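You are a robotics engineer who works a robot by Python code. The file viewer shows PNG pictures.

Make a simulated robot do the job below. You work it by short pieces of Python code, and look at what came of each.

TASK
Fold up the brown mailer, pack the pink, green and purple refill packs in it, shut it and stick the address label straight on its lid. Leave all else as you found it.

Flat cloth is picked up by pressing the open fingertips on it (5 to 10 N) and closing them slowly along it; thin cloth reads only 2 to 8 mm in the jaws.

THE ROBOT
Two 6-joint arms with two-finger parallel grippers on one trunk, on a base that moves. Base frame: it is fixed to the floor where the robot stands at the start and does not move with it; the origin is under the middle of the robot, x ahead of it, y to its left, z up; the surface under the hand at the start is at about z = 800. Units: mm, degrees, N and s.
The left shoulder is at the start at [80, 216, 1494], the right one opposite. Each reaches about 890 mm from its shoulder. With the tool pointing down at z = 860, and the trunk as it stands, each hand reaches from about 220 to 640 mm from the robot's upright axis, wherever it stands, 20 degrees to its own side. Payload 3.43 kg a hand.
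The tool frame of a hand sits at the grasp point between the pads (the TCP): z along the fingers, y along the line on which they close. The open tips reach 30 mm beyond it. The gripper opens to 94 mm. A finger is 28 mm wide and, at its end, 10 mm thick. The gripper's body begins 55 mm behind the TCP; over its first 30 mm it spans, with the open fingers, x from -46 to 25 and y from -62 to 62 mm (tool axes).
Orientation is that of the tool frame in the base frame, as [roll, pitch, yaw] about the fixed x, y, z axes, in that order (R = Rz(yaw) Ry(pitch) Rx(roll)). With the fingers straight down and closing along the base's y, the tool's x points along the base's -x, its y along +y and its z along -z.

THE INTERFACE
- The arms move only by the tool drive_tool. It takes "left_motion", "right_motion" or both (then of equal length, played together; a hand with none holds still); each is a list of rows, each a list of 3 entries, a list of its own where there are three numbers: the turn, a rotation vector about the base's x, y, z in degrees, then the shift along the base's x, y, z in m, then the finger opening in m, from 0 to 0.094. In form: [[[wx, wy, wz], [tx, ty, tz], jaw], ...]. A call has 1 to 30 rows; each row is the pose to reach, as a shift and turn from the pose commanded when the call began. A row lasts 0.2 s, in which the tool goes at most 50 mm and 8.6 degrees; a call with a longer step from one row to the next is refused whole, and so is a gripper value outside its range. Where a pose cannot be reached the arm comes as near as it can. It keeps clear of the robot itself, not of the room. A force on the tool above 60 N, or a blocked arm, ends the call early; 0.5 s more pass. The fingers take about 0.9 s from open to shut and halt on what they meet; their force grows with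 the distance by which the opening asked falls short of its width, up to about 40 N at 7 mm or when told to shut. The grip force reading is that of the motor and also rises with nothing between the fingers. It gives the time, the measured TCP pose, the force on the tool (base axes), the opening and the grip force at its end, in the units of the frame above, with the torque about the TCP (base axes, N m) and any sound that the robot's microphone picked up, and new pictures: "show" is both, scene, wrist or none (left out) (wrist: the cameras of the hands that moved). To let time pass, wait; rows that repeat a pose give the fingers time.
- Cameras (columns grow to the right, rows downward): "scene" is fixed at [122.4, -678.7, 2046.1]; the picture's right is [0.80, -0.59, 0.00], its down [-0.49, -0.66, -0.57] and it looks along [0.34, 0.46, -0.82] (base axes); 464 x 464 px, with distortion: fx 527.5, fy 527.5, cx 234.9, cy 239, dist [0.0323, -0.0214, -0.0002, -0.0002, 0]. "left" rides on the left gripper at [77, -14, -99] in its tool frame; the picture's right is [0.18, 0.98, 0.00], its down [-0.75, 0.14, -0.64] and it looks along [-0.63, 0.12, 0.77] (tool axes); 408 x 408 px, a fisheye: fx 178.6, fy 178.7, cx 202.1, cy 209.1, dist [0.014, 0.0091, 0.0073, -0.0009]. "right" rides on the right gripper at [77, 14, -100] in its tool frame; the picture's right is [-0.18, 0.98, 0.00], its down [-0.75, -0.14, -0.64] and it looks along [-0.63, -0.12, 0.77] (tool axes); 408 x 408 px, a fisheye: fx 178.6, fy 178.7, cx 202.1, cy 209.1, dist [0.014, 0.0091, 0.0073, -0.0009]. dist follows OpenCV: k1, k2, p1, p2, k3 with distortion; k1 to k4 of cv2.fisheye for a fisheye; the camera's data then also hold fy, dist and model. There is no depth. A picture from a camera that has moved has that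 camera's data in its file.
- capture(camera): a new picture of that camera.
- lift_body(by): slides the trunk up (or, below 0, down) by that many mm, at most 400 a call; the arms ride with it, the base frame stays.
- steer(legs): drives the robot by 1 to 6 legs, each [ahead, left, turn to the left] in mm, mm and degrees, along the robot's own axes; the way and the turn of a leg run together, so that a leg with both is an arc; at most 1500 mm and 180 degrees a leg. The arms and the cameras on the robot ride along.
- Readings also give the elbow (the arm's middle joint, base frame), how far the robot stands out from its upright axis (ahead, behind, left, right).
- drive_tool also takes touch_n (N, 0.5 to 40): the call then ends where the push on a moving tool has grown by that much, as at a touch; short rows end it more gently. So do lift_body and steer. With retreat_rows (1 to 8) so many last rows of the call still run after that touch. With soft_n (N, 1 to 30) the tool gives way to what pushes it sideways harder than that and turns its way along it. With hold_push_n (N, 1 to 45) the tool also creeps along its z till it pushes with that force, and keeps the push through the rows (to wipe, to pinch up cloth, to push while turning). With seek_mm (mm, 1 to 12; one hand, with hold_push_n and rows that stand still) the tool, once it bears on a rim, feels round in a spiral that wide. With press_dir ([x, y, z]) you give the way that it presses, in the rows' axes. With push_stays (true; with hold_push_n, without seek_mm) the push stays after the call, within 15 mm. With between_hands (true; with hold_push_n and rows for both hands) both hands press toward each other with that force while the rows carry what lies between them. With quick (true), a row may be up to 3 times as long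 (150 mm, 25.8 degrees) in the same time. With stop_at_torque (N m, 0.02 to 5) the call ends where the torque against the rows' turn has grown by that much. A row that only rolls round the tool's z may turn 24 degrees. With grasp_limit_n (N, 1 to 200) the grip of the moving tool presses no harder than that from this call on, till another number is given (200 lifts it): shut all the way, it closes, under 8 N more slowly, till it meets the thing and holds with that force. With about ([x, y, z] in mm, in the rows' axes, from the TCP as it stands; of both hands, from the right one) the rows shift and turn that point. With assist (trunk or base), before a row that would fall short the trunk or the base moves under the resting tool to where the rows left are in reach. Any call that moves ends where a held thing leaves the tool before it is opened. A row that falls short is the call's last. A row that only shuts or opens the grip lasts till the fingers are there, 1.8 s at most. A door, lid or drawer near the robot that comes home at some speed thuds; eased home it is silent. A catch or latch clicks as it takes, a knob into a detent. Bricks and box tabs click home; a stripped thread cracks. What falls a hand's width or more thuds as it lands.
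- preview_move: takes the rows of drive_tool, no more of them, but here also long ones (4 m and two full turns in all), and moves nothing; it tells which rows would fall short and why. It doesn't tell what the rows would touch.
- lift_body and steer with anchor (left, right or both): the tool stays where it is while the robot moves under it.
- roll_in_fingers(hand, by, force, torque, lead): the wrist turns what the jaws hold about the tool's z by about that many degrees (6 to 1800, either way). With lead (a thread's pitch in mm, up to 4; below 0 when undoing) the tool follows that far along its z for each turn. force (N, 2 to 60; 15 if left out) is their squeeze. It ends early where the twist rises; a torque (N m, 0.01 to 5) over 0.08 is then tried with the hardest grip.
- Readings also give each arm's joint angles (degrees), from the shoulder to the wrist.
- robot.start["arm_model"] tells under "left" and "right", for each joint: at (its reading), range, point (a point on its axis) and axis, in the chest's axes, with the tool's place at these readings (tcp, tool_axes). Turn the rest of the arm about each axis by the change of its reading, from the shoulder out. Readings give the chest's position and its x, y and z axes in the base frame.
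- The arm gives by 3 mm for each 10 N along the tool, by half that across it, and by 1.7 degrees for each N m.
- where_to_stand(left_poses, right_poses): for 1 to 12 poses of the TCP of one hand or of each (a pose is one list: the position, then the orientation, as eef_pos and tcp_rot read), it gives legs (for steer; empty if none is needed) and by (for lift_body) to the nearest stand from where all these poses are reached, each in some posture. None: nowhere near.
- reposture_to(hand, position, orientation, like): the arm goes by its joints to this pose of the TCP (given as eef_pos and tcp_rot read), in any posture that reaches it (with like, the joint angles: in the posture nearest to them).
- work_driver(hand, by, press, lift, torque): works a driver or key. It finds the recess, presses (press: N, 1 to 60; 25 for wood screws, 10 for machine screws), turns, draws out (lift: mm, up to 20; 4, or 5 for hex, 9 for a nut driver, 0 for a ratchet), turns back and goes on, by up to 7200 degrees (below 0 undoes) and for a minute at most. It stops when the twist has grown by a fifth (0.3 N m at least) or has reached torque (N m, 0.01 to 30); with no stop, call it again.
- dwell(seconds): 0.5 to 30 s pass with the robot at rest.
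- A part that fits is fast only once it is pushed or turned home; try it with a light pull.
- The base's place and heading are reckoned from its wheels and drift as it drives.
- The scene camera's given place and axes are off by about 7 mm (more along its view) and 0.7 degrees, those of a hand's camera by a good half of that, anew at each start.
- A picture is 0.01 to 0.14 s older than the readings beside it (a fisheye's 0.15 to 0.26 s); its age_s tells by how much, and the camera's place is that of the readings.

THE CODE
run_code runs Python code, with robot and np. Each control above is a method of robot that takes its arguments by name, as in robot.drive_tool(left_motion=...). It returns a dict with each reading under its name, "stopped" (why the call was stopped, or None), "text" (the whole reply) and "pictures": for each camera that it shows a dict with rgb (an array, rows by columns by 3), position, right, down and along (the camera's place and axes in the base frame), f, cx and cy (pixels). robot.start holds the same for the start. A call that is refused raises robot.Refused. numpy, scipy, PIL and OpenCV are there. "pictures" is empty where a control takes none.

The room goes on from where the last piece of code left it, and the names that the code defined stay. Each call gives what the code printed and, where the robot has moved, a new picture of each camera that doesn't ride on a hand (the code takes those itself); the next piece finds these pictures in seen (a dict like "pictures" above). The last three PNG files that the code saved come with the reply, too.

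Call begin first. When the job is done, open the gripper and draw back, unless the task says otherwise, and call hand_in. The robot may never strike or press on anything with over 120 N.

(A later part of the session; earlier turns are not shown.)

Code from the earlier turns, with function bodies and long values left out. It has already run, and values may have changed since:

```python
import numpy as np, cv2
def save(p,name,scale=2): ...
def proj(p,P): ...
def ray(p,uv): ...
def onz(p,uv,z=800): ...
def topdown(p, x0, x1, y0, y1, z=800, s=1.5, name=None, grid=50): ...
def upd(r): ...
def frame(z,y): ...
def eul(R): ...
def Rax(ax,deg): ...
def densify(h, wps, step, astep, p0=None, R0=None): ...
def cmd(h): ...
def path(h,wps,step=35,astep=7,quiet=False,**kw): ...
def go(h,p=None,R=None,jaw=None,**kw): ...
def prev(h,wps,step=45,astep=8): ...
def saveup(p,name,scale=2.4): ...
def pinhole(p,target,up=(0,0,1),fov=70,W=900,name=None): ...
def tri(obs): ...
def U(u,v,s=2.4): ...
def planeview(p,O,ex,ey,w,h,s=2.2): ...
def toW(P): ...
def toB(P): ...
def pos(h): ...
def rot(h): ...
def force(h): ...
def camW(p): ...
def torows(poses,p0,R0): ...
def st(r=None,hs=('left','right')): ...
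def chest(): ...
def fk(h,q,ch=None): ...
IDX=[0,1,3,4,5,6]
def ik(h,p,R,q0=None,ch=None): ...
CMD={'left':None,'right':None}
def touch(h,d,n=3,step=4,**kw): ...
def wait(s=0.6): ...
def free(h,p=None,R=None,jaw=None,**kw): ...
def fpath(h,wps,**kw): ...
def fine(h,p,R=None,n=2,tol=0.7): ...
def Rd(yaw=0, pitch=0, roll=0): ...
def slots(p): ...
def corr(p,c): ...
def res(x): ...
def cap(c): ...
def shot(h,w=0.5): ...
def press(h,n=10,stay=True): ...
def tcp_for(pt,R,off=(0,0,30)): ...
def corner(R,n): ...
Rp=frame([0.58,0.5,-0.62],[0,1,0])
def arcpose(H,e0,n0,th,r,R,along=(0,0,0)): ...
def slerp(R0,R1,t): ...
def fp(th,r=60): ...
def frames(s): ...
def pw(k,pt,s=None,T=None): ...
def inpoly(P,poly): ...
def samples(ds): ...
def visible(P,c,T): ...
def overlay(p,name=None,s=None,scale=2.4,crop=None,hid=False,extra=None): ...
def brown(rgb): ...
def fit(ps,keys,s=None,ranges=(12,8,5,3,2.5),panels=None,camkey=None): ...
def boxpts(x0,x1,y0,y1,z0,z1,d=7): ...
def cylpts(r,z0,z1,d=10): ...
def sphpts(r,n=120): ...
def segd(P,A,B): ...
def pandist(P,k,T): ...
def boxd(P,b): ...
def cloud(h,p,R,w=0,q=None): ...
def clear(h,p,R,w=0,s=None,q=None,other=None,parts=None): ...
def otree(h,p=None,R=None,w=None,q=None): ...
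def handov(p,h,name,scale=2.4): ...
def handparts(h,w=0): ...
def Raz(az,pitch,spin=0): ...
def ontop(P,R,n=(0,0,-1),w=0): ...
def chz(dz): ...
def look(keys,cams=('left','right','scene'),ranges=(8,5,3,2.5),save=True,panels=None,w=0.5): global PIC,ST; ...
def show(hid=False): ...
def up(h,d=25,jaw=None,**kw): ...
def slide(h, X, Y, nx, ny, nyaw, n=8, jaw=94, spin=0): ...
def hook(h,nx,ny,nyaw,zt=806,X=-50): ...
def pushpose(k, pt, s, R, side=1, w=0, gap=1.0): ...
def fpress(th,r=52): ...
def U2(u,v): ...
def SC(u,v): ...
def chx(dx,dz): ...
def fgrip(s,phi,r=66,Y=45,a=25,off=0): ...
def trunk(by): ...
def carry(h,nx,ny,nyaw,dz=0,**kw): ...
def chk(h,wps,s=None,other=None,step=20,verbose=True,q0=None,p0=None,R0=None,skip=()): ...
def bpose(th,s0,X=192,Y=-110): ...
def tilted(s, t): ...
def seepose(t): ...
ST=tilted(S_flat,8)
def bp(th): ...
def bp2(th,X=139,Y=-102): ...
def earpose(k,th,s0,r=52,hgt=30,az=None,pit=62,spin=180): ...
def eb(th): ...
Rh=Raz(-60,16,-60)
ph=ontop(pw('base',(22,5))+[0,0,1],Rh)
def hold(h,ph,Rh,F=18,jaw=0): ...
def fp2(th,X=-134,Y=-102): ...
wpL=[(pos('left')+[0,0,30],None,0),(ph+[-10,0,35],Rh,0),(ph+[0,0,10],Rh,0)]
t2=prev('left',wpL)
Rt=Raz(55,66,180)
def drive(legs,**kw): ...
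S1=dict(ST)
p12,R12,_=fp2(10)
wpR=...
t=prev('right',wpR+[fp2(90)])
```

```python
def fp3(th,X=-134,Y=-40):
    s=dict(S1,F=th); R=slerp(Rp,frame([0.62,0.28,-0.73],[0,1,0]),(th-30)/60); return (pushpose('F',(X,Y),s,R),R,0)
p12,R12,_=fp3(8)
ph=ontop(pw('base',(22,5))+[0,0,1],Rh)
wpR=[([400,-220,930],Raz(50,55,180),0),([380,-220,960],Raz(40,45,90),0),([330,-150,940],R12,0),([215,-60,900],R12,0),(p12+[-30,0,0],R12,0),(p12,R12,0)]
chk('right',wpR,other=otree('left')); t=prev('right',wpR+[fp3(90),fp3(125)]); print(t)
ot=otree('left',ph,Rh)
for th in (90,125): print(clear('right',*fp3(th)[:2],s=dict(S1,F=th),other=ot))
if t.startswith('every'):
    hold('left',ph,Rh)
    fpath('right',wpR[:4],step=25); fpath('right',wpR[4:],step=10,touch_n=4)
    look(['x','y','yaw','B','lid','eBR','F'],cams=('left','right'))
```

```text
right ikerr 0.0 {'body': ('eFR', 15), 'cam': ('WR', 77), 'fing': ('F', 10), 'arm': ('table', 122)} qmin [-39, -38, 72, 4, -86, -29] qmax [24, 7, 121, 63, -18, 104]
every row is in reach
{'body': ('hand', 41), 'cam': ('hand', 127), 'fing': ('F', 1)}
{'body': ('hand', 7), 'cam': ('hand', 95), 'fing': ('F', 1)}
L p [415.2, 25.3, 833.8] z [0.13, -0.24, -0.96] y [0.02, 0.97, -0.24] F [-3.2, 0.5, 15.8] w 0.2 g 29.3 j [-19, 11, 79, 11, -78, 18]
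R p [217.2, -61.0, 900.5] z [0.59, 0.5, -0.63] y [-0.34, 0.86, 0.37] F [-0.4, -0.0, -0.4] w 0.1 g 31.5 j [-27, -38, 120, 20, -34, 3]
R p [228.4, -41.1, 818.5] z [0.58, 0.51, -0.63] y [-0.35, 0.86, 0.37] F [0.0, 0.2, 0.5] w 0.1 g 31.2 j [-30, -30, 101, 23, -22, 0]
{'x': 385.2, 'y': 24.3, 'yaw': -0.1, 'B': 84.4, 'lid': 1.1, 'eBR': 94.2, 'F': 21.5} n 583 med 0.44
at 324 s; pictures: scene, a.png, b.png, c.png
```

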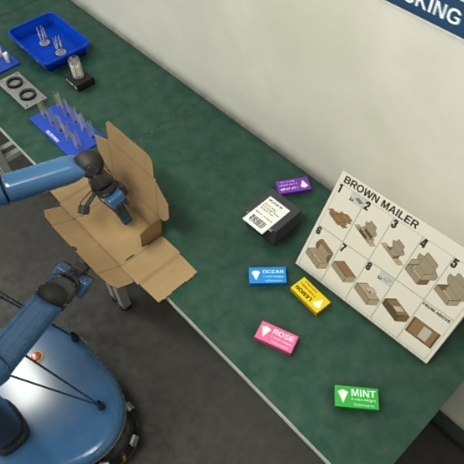

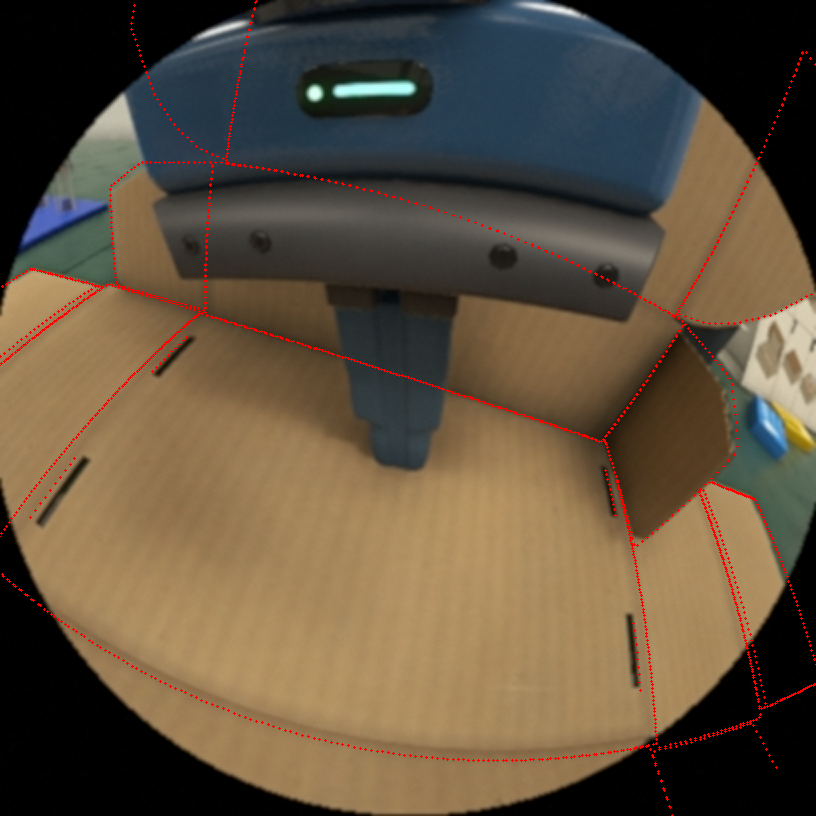

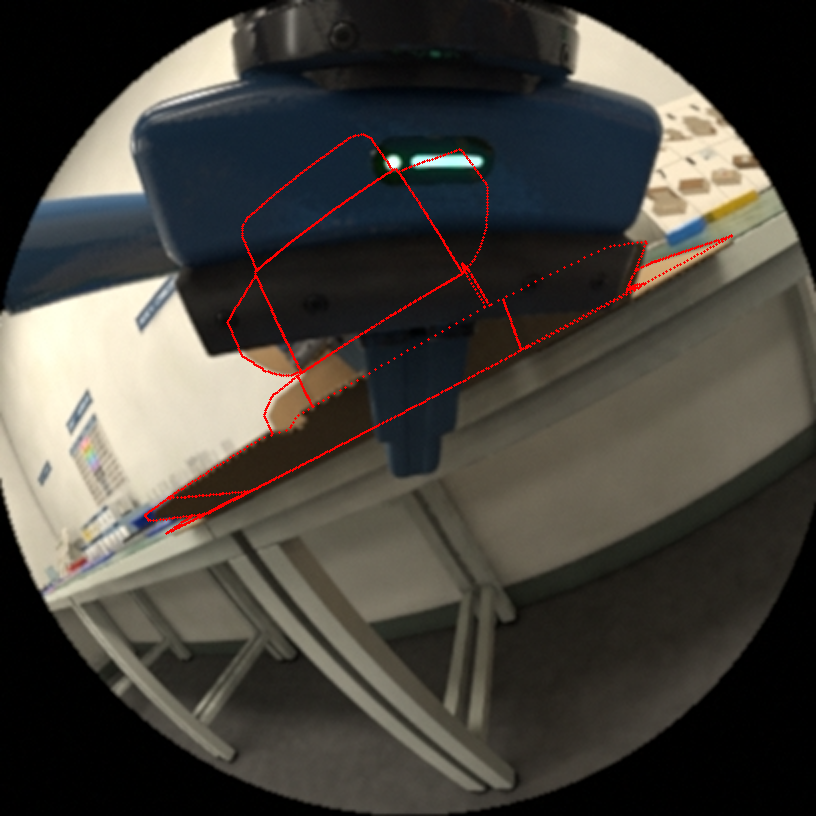

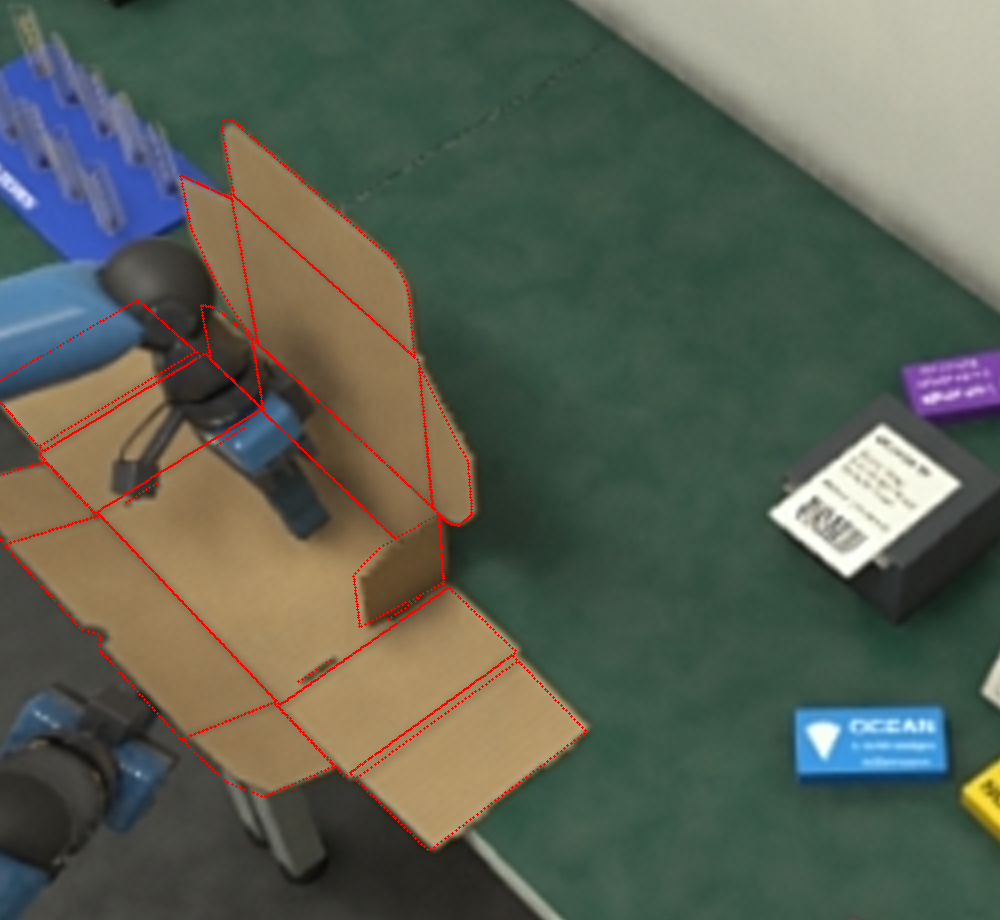

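```python
ST.update(x=386.8,y=23.5,yaw=0.6); S1=dict(ST)
ot=otree('left')
print(clear('right',*fp3(128,Y=-65)[:2],s=dict(S1,F=128),other=ot))
fpath('right',[fp3(8,Y=-65)],step=10,quiet=True)
for ths in ((20,30,40,50,60),(70,80,90,100),(110,118,124)):
    path('right',[fp3(t,Y=-65) for t in ths],step=6,astep=4,quiet=True); wait(.6); st()
pk=cap('left')
path('right',[fp3(t,Y=-65) for t in (115,105,95,85,75,65,55)],step=6,astep=4,quiet=True)
ST.update(F=90)
look(['x','y','yaw','B','lid','eBR','F'],ranges=(10,6,4,2.5),w=1)
```

```text
{'body': ('hand', 18), 'cam': ('hand', 102), 'fing': ('F', 1)}
L p [415.4, 25.2, 833.8] z [0.14, -0.24, -0.96] y [0.02, 0.97, -0.24] F [-2.3, 1.3, 15.1] w 0.2 g 28.7 j [-19, 11, 79, 11, -78, 18]
R p [253.0, -48.9, 867.6] z [0.61, 0.39, -0.69] y [-0.26, 0.92, 0.29] F [-3.0, -0.4, -0.5] w 0.1 g 31.5 j [-32, -30, 112, 1, -36, 23]
L p [415.5, 25.1, 833.8] z [0.14, -0.24, -0.96] y [0.02, 0.97, -0.24] F [-2.2, 1.8, 15.2] w 0.2 g 29.2 j [-19, 11, 79, 11, -78, 18]
R p [290.2, -43.3, 876.0] z [0.62, 0.28, -0.73] y [-0.18, 0.96, 0.21] F [-2.4, -1.4, -1.0] w 0.1 g 31.3 j [-34, -23, 112, -9, -47, 32]
L p [415.5, 25.1, 833.8] z [0.14, -0.24, -0.96] y [0.02, 0.97, -0.24] F [-1.1, 1.8, 14.0] w 0.2 g 28.9 j [-19, 11, 79, 11, -78, 18]
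R p [315.2, -41.8, 868.8] z [0.63, 0.28, -0.73] y [-0.18, 0.96, 0.21] F [-3.5, -2.3, 0.1] w 0.1 g 30.8 j [-31, -20, 108, -7, -46, 28]
{'x': 388.6, 'y': 22.7, 'yaw': 0.5, 'B': 87.1, 'lid': -1.8, 'eBR': 92.0, 'F': 80.5} n 1501 med 0.49
at 337 s; pictures: scene, a.png, b.png, c.png
```

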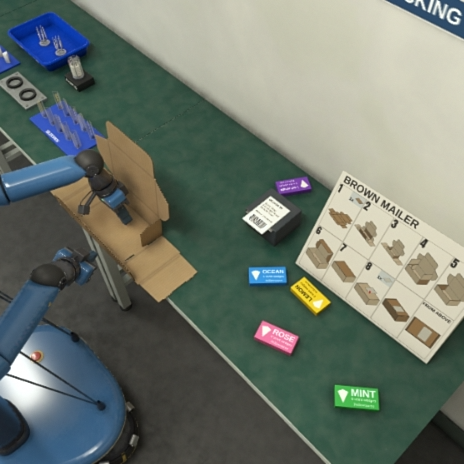

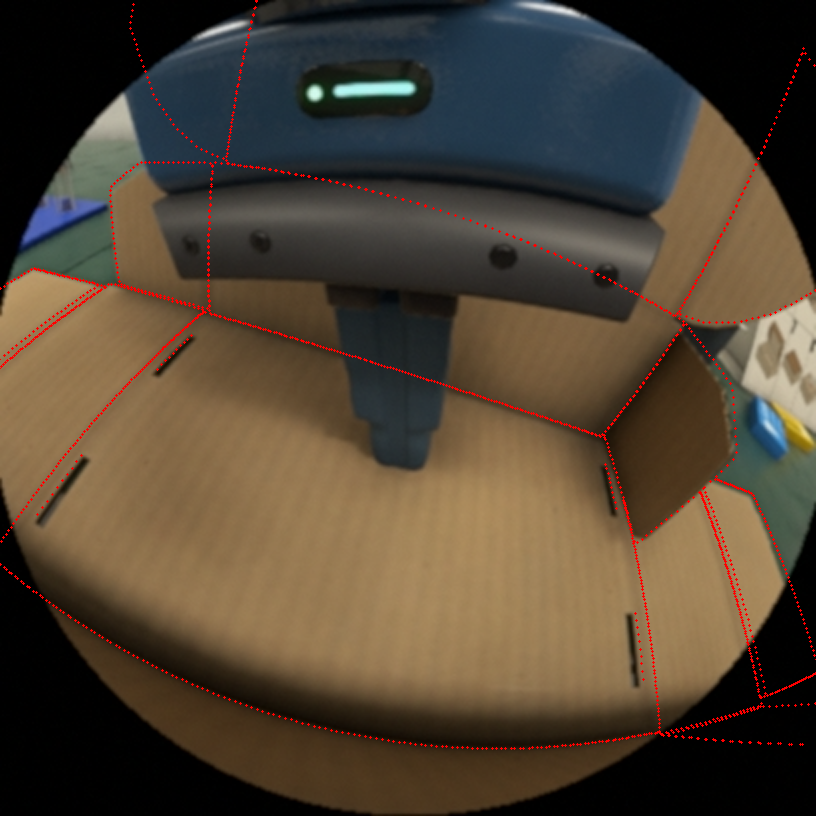

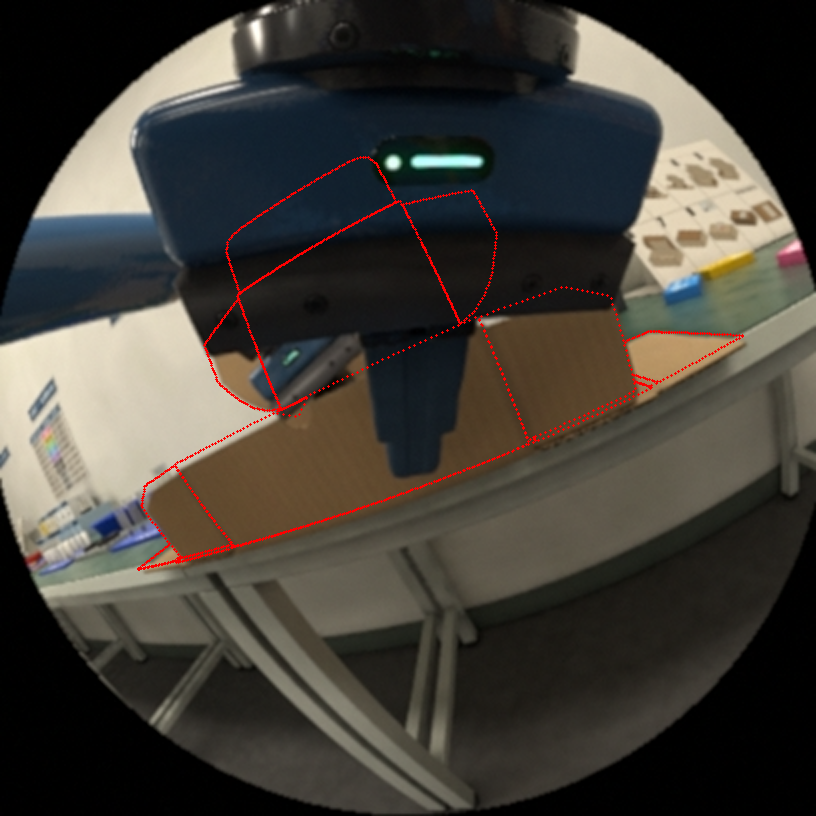

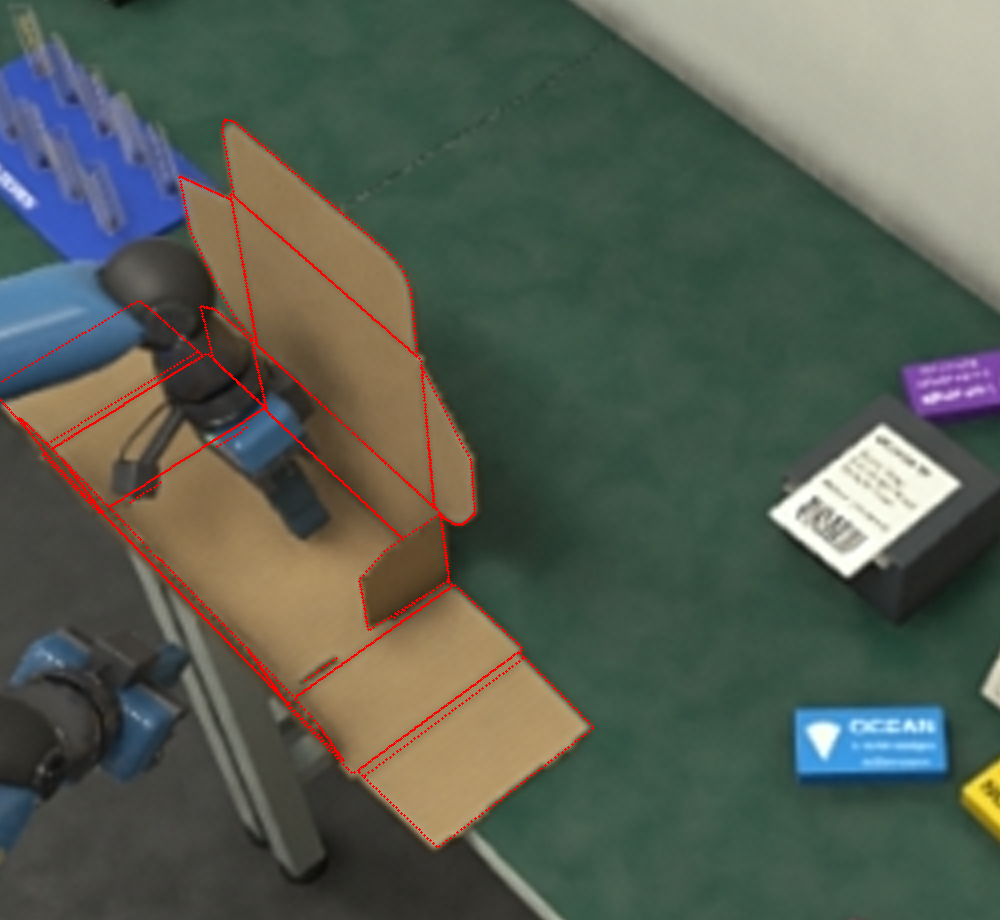

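```python
S1=dict(ST)
print(clear('right',*fp3(136,Y=-70)[:2],s=dict(S1,F=136),other=ot))
path('right',[fp3(t,Y=-70) for t in (70,85,100,110,120,128,134)],step=6,astep=4,quiet=True); wait(.6); st()
path('right',[fp3(t,Y=-70) for t in (125,115,105,95,85,75,65,55)],step=6,astep=4,quiet=True)
free('right',[330,-190,930],Raz(35,25,0),0,step=15)
ST.update(F=91)
look(['x','y','yaw','B','lid','eBR','F'],ranges=(10,6,4,2.5),w=1)
```

```text
{'body': ('hand', 21), 'cam': ('hand', 94), 'fing': ('F', 1)}
L p [415.6, 25.1, 833.8] z [0.14, -0.25, -0.96] y [0.02, 0.97, -0.24] F [-1.4, 1.1, 13.6] w 0.2 g 28.7 j [-19, 11, 79, 11, -78, 18]
R p [328.4, -45.6, 863.4] z [0.62, 0.28, -0.73] y [-0.18, 0.96, 0.21] F [-5.0, -0.6, 0.1] w 0.1 g 30.7 j [-28, -18, 106, -4, -46, 24]
R p [330.3, -189.7, 928.4] z [0.34, 0.25, -0.91] y [-0.58, 0.82, 0.01] F [0.1, -0.7, -0.6] w 0.1 g 31.3 j [5, -12, 120, 16, -88, -38]
{'x': 385.3, 'y': 23.6, 'yaw': 0.5, 'B': 85.1, 'lid': -0.1, 'eBR': 87.7, 'F': 93.8} n 1786 med 0.37
at 349 s; pictures: scene, a.png, b.png, c.png
```

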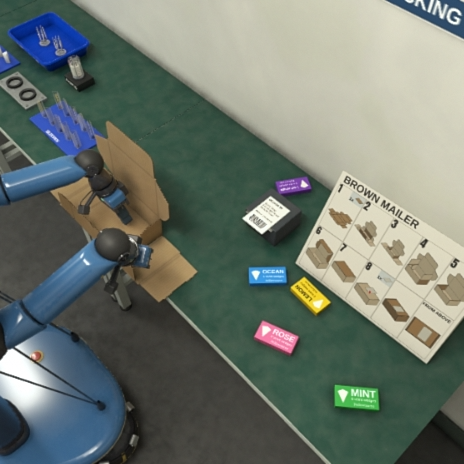

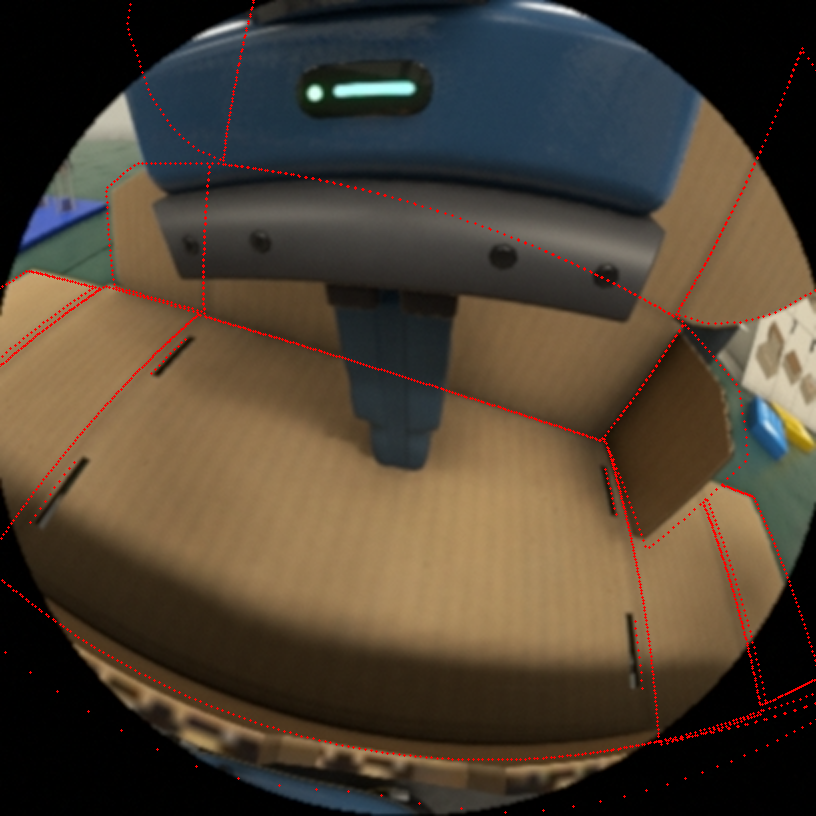

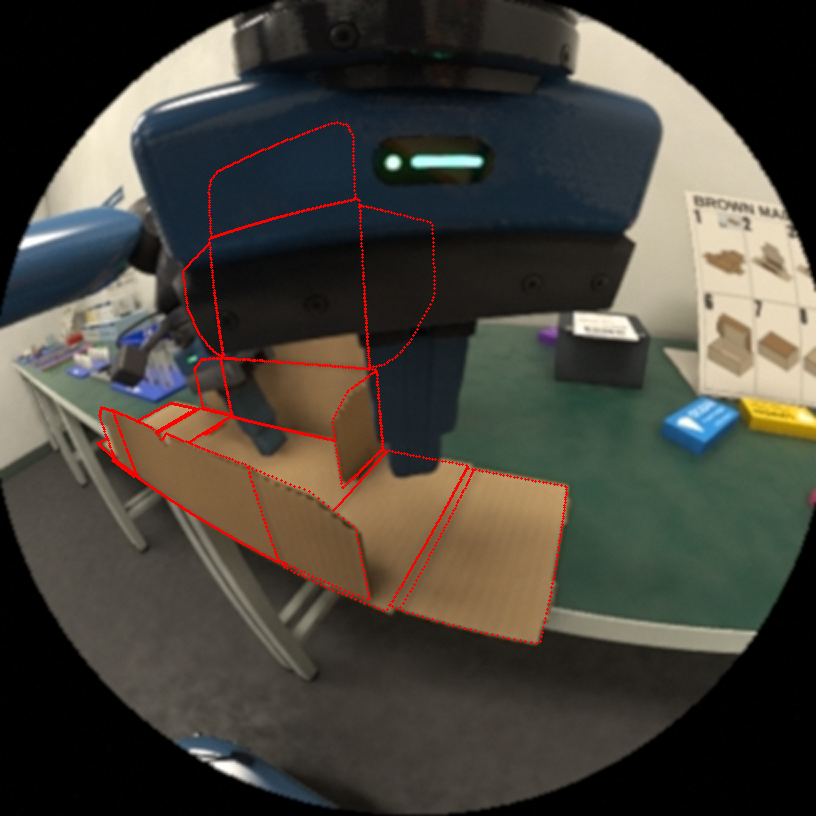

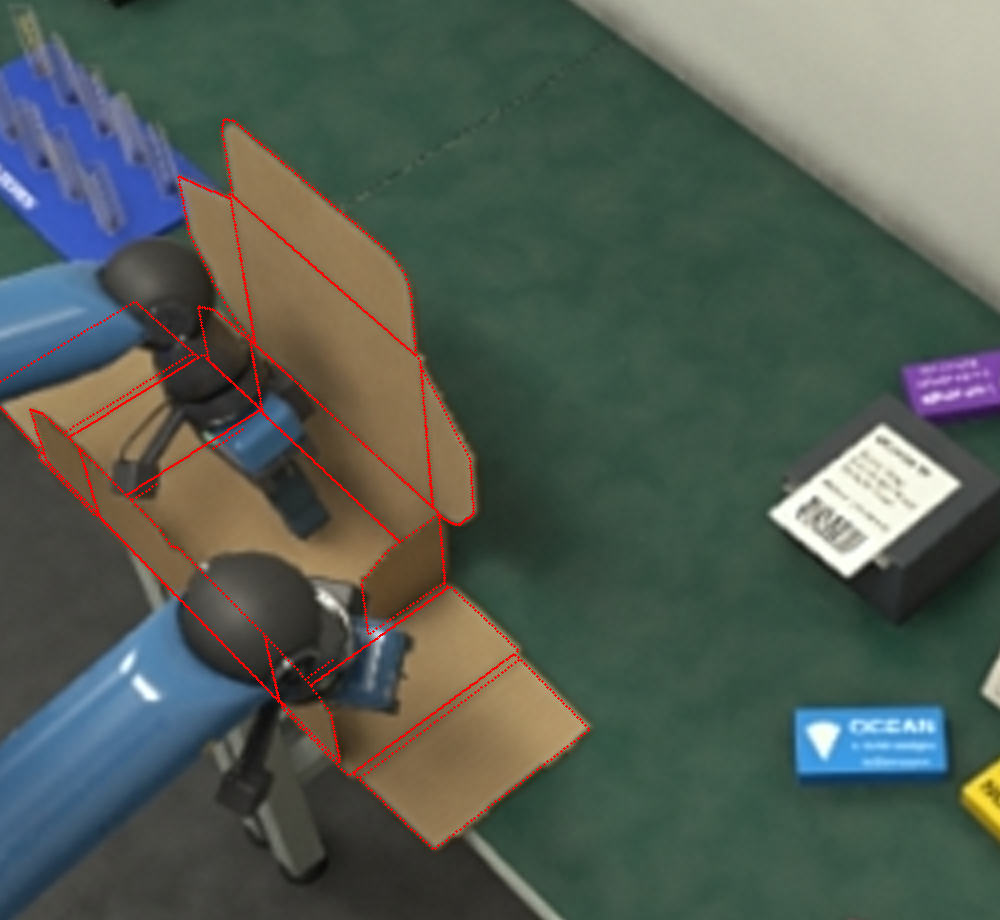

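```python
S1=dict(ST,F=92)
def ef(th,k='eFR'):
    sg=-1 if k[2]=='R' else 1
    p,R,j=earpose(k,th,S1,r=50,az=-sg*np.interp(th,[0,60,110],[30,55,80]),pit=42,spin=0); p[2]=850; return (p,R,j)
q=None; ot=otree('left')
for th in (-20,0,30,60,90,130):
    p,R,_=ef(th); q,e=ik('right',p,R,q); print(th,np.round(p),np.round(q[IDX]),round(e,1),clear('right',p,R,s=dict(S1,eFR=th),other=ot))
p,R,_=ef(-20); wp=[(p+[-5,0,80],R,0),(p,R,0)]
chk('right',wp); t=prev('right',wp+[ef(t) for t in (30,60,90,130)]); print(t)
if t.startswith('every'):
    fpath('right',wp,step=15,quiet=True)
    for ths in ((0,10,20,30),(40,50,60),(70,80,90),(100,110,120,127)):
        path('right',[ef(t) for t in ths],step=6,astep=4,quiet=True); wait(.6); st(hs=('right',))
    path('right',[ef(t) for t in (120,110,100,90,80,70,60)],step=6,astep=4,quiet=True)
    up('right',60,quiet=True)
    ST.update(eFR=88,F=90)
    look(['x','y','yaw','B','lid','eBR','eFR','F'],ranges=(12,8,6,4,2.5),w=1)
```

```text
-20 [ 265. -143.  850.] [ -2. -31. 112.  27. -46. -41.] 0.0 {'body': ('eFR', 55), 'cam': ('eFR', 124), 'fing': ('eFR', 1)}
0 [ 282. -146.  850.] [ -0. -28. 110.  27. -48. -42.] 0.0 {'body': ('eFR', 59), 'cam': ('eFR', 130), 'fing': ('eFR', 1)}
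30 [ 310. -147.  850.] [  6. -21. 106.  36. -60. -60.] 0.0 {'body': ('eFR', 61), 'cam': ('IR', 105), 'fing': ('eFR', 1)}
60 [ 344. -143.  850.] [  8. -12.  99.  40. -70. -72.] 0.0 {'body': ('F', 54), 'cam': ('IR', 62), 'fing': ('eFR', 1)}
90 [ 363. -122.  850.] [  6.  -4.  91.  42. -79. -82.] 0.0 {'body': ('F', 43), 'cam': ('IR', 41), 'fing': ('eFR', 1)}
130 [358. -89. 850.] [  1.  -1.  88.  42. -82. -86.] 0.0 {'body': ('F', 27), 'cam': ('IR', 41), 'fing': ('eFR', 1)}
right ikerr 0.0 {'body': ('eFR', 71), 'cam': ('eFR', 147), 'fing': ('eFR', 19), 'arm': ('eFR', 183)} qmin [-2, -33, 112, 17, -83, -41] qmax [4, -17, 128, 27, -46, -34]
every row is in reach
R p [305.5, -149.0, 851.5] z [0.49, 0.46, -0.74] y [-0.68, 0.73, -0.0] F [-6.8, -5.2, 3.4] w 0.1 g 31.1 j [7, -21, 106, 36, -60, -61]
R p [337.6, -148.8, 851.2] z [0.38, 0.54, -0.75] y [-0.82, 0.57, 0.0] F [-16.6, -21.5, 5.6] w 0.1 g 30.9 j [9, -12, 100, 39, -72, -72]
R p [357.2, -132.7, 854.7] z [0.22, 0.63, -0.75] y [-0.94, 0.34, 0.0] F [-19.1, -31.2, 11.9] w 0.1 g 31.4 j [8, -4, 92, 41, -81, -82]
R p [354.8, -100.6, 854.8] z [0.11, 0.66, -0.74] y [-0.99, 0.16, -0.0] F [-15.5, -24.3, 12.7] w 0.1 g 30.9 j [3, -1, 90, 42, -84, -86]
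{'x': 396.5, 'y': 37.0, 'yaw': 0.6, 'B': 93.9, 'lid': -14.6, 'eBR': 72.8, 'eFR': 61.3, 'F': 70.7} n 1051 med 0.6
at 367 s; pictures: scene, a.png, b.png, c.png
```

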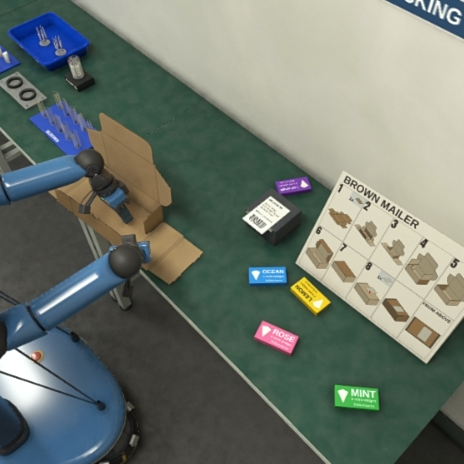

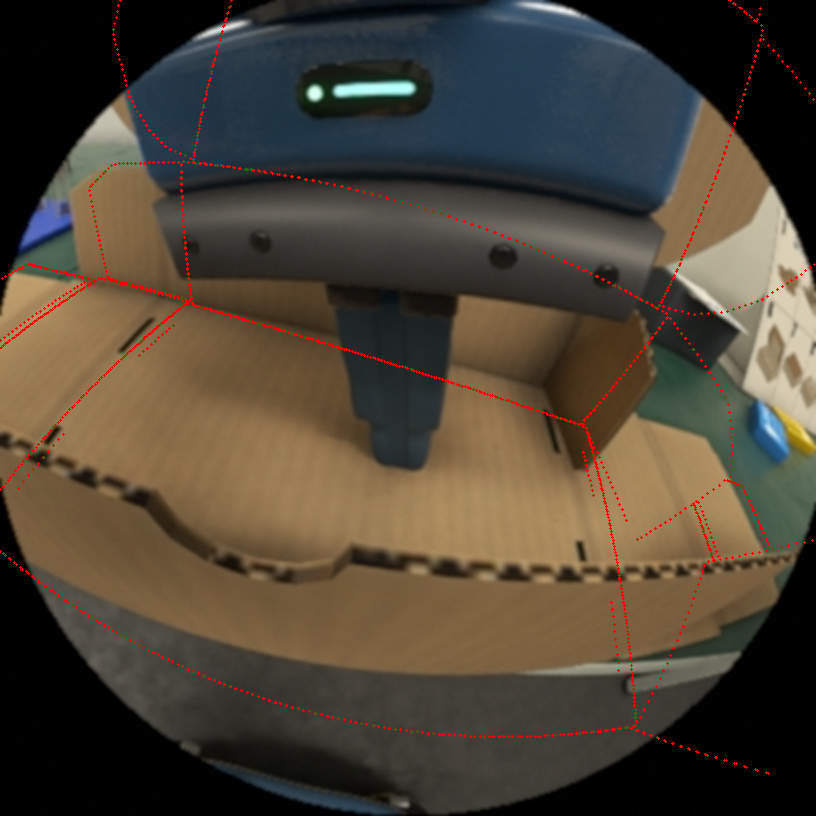

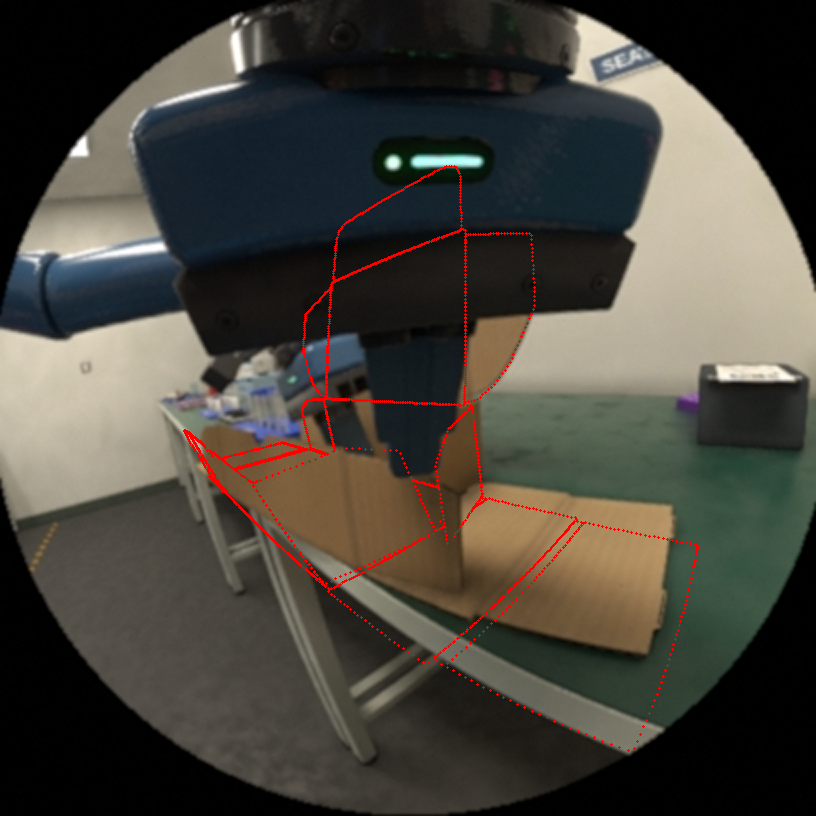

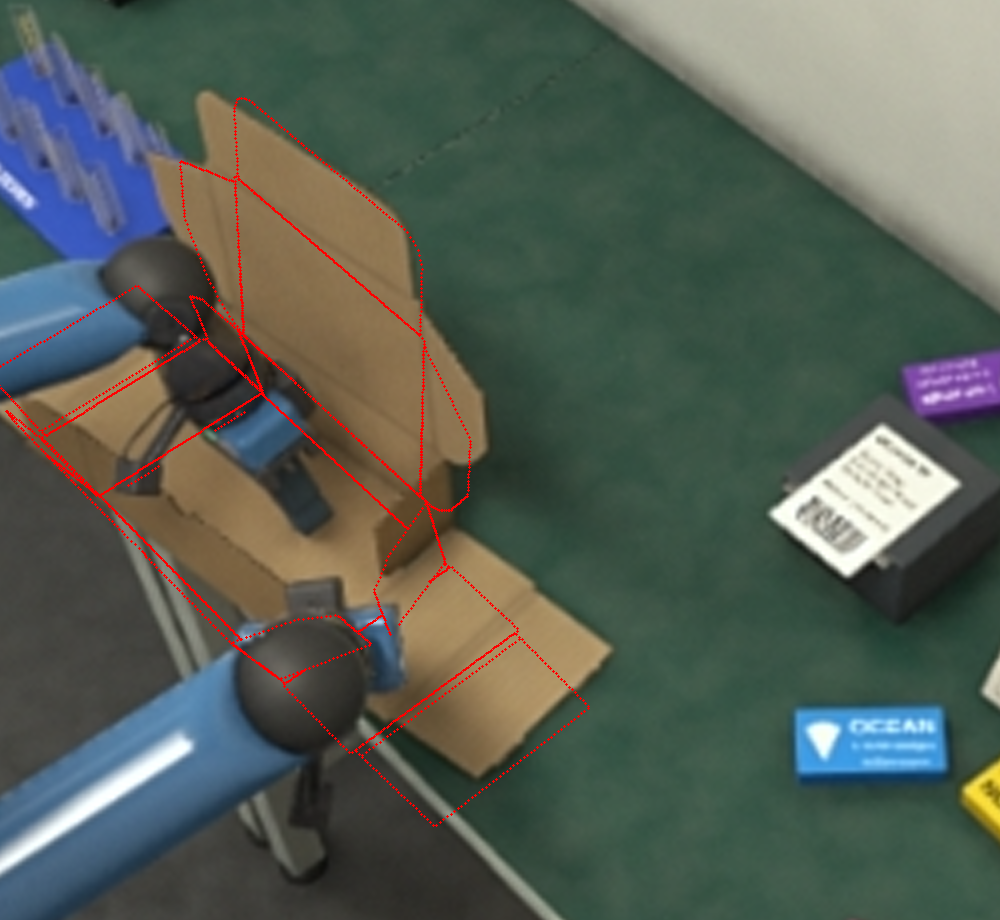

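```python
st()
sc=PIC['scene']
def SC(u,v): return ((u+.5)/4-.5+50,(v+.5)/4-.5+90)
a,b=onz(sc,[SC(613,650),SC(480,777)],802); print(a,b)
yaw=np.degrees(np.arctan2((a-b)[1],(a-b)[0])); c=(a+b)/2+Rax([0,0,1],yaw)@[0,278,0]; print(yaw,c)
ST.update(x=c[0],y=c[1],yaw=yaw,B=86,lid=0,eBR=90,F=100,eFR=15)
look(['x','y','yaw','B','lid','eBR','eFR','F'],ranges=(12,8,6,4,2.5),w=0.5)
pinhole(PIC['right'],pw('SR',(-60,-170)),fov=50,name='a.png')
```

```text
L p [421.1, 27.2, 834.9] z [0.15, -0.24, -0.96] y [0.02, 0.97, -0.24] F [5.7, 2.7, 13.8] w 0.2 g 28.9 j [-19, 11, 79, 10, -77, 18]
R p [345.7, -143.2, 910.0] z [0.38, 0.55, -0.74] y [-0.82, 0.57, -0.0] F [-0.7, -0.4, -0.1] w 0.1 g 31.0 j [8, -12, 110, 38, -79, -65]
[ 510.93487558 -215.31236278  802.        ] [ 377.2446851  -231.82019149  802.        ]
7.0391509927420906 [410.02156552  52.33833816 802.        ]
{'x': 407.8, 'y': 49.5, 'yaw': 7.2, 'B': 85.1, 'lid': 1.8, 'eBR': 91.5, 'eFR': 7.8, 'F': 94.9} n 1727 med 0.47
at 368 s; pictures: scene, b.png, c.png, a.png
```

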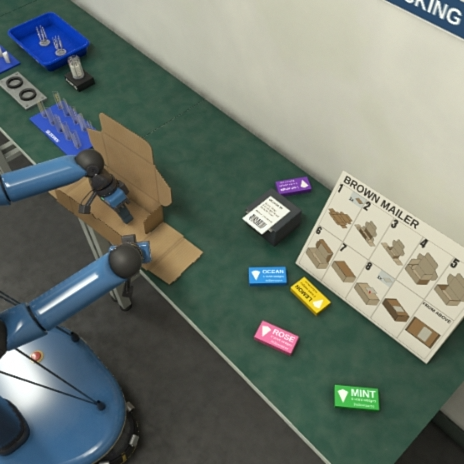

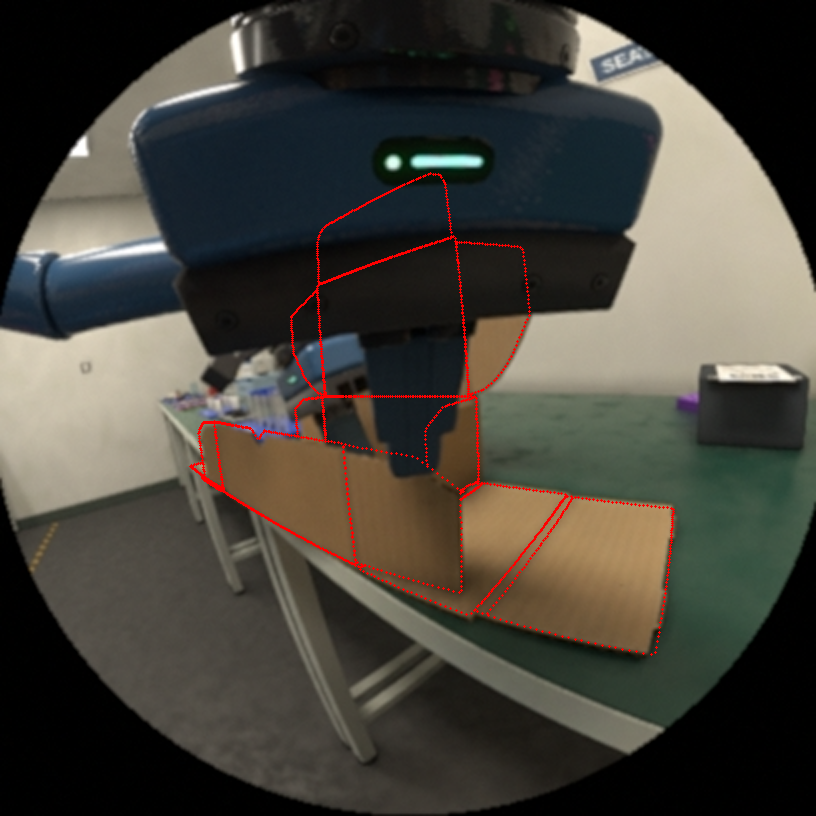

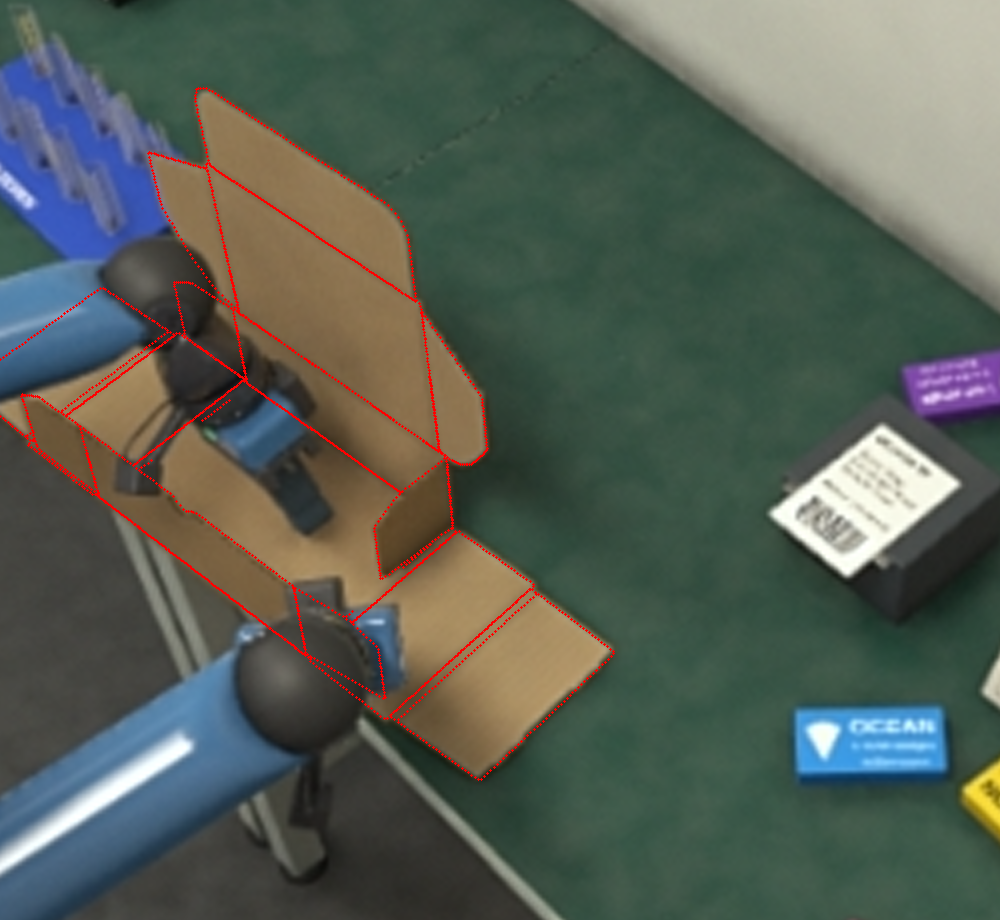

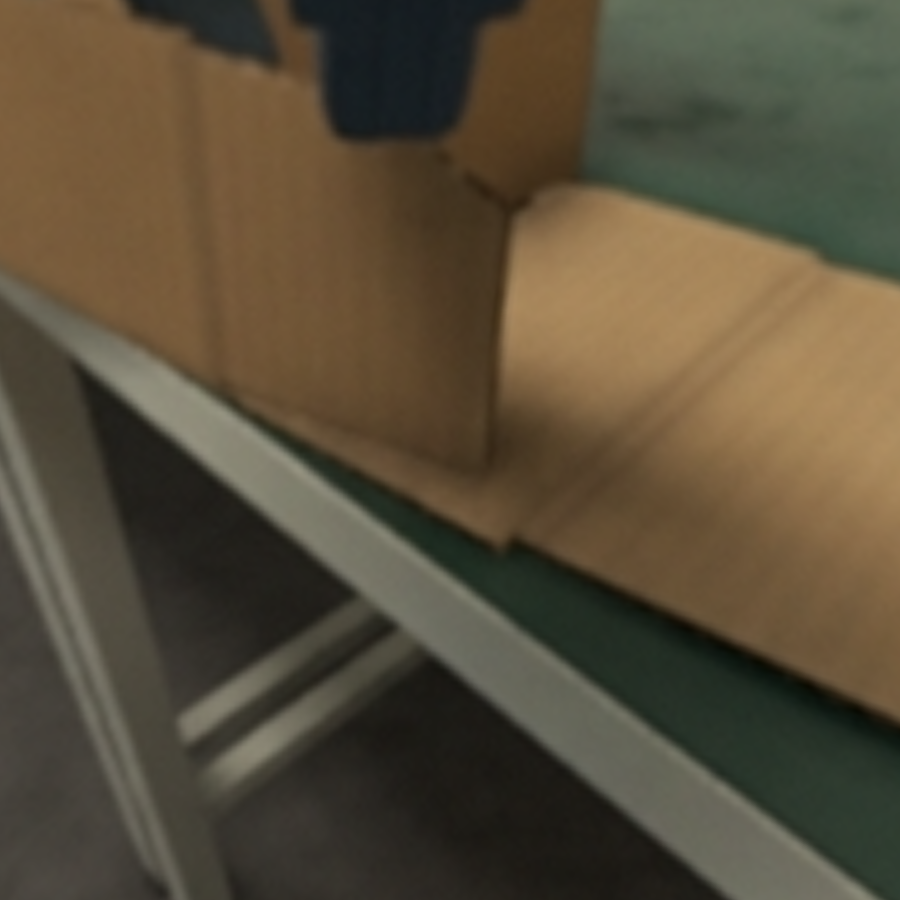

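```python
up('left',25,quiet=True)
Rh=Raz(-60+ST['yaw'],18,-60); ph=ontop(pw('base',(22,25))+[0,0,1],Rh)
hold('left',ph,Rh)
look(['x','y','yaw','B','lid','eBR','eFR','F'],save=False)
S1=dict(ST,F=92)
def ef(th,k='eFR',r=58):
    sg=-1 if k[2]=='R' else 1; s=dict(S1); s[k]=th
    R=Raz(-sg*np.clip(th,10,75)+s['yaw'],14,0); p=pushpose(k,(-73.5-12,sg*(112+r)),s,R); p[2]=ontop([0,0,809],R)[2]; return (p,R,0)
q=None; ot=otree('left')
for th in (-15,0,30,60,90,130):
    p,R,_=ef(th); q,e=ik('right',p,R,q); print(th,np.round(p),np.round(q[IDX]),round(e,1),clear('right',p,R,s=dict(S1,eFR=th),other=ot))
p,R,_=ef(-12); wp=[(pos('right')+[-20,-10,40],None,0),(p+[-5,0,95],R,0),(p,R,0)]
chk('right',wp); t=prev('right',wp+[ef(t) for t in (30,60,90,130)]); print(t)
```

```text
L p [435.7, 77.2, 834.3] z [0.19, -0.25, -0.95] y [-0.1, 0.96, -0.27] F [-2.2, 1.9, 16.0] w 0.2 g 29.2 j [-12, 10, 80, 12, -76, 18]
{'x': 404.9, 'y': 49.4, 'yaw': 7.2, 'B': 82.5, 'lid': 4.5, 'eBR': 90.9, 'eFR': 6.2, 'F': 97.2} n 1771 med 0.44
-15 [ 315. -125.  841.] [-15. -11. 105.   0. -80.  -2.] 0.0 {'body': ('eFR', 29), 'cam': ('eFR', 112), 'fing': ('eFR', 1)}
0 [ 330. -127.  841.] [-14.  -8. 103.   1. -80.  -3.] 0.0 {'body': ('eFR', 28), 'cam': ('eFR', 112), 'fing': ('eFR', 1)}
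30 [ 364. -130.  841.] [ -9.  -3.  97.   7. -82. -28.] 0.0 {'body': ('F', 24), 'cam': ('eFR', 110), 'fing': ('eFR', 1)}
60 [ 392. -114.  841.] [ -8.   5.  88.  12. -86. -59.] 0.0 {'body': ('F', 24), 'cam': ('IR', 98), 'fing': ('eFR', 1)}
90 [411. -87. 841.] [-11.  11.  81.  13. -87. -71.] 0.0 {'body': ('F', 19), 'cam': ('IR', 96), 'fing': ('eFR', 1)}
130 [394. -51. 841.] [-16.   9.  82.  13. -86. -66.] 0.0 {'body': ('F', 10), 'cam': ('F', 65), 'fing': ('eFR', 0)}
right ikerr 0.0 {'body': ('eFR', 46), 'cam': ('eFR', 131), 'fing': ('SR', 16), 'arm': ('eFR', 147)} qmin [-15, -15, 104, 0, -97, -64] qmax [11, -9, 123, 38, -80, -2]
every row is in reach
at 376 s; pictures: scene
```

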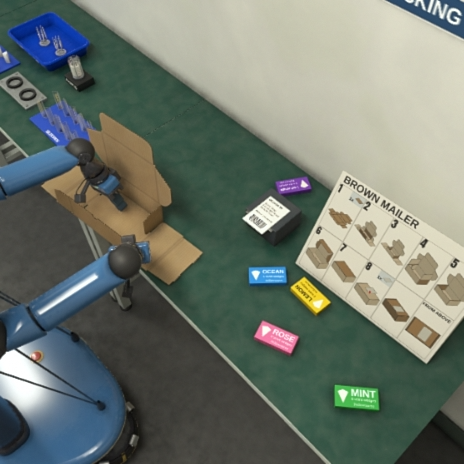

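```python
def sweep(h,groups,lim=6,step=5,astep=5,verbose=True):
    for g in groups:
        r=path(h,g,step=step,astep=astep,quiet=True,touch_n=lim); 
        stp=r['stopped']
        if verbose or stp: wait(.5); st(hs=(h,))
        if stp or np.linalg.norm(force(h))>lim+3: print('STOP',stp); return False
    return True
def ef2(th): return ef(th,r=np.interp(th,[30,70],[60,52]))
fpath('right',wp,step=15,quiet=True)
ok=sweep('right',[[ef2(t) for t in ths] for ths in ((0,10,20),(30,40),(50,60,70,80,90),(100,110,120,127))])
if ok:
    path('right',[ef2(t) for t in (120,110,100,90,80,70,60)],step=6,astep=5,quiet=True)
    up('right',80,quiet=True)
    ST.update(eFR=88,F=90)
look(['x','y','yaw','B','lid','eBR','eFR','F'],ranges=(12,8,6,4,2.5),w=1)
```

```text
R p [354.9, -134.6, 841.3] z [0.22, 0.11, -0.97] y [-0.45, 0.89, -0.0] F [-0.9, 0.7, 0.1] w 0.1 g 31.5 j [-11, -5, 99, 4, -81, -16]
R p [374.7, -125.8, 843.7] z [0.16, 0.17, -0.97] y [-0.73, 0.68, -0.0] F [-1.1, -1.7, -0.4] w 0.1 g 30.7 j [-9, 0, 94, 8, -83, -38]
R p [405.1, -88.0, 842.1] z [0.04, 0.24, -0.97] y [-0.99, 0.14, -0.0] F [0.2, -0.4, 0.6] w 0.1 g 31.0 j [-11, 10, 82, 13, -87, -71]
R p [392.6, -56.3, 842.0] z [0.04, 0.24, -0.97] y [-0.99, 0.14, -0.0] F [1.0, -0.4, 0.4] w 0.1 g 31.3 j [-16, 9, 84, 13, -86, -67]
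{'x': 408.8, 'y': 49.6, 'yaw': 6.7, 'B': 86.2, 'lid': 0.4, 'eBR': 91.2, 'eFR': 84.6, 'F': 88.1} n 1793 med 0.47
at 396 s; pictures: scene, a.png, b.png, c.png
```

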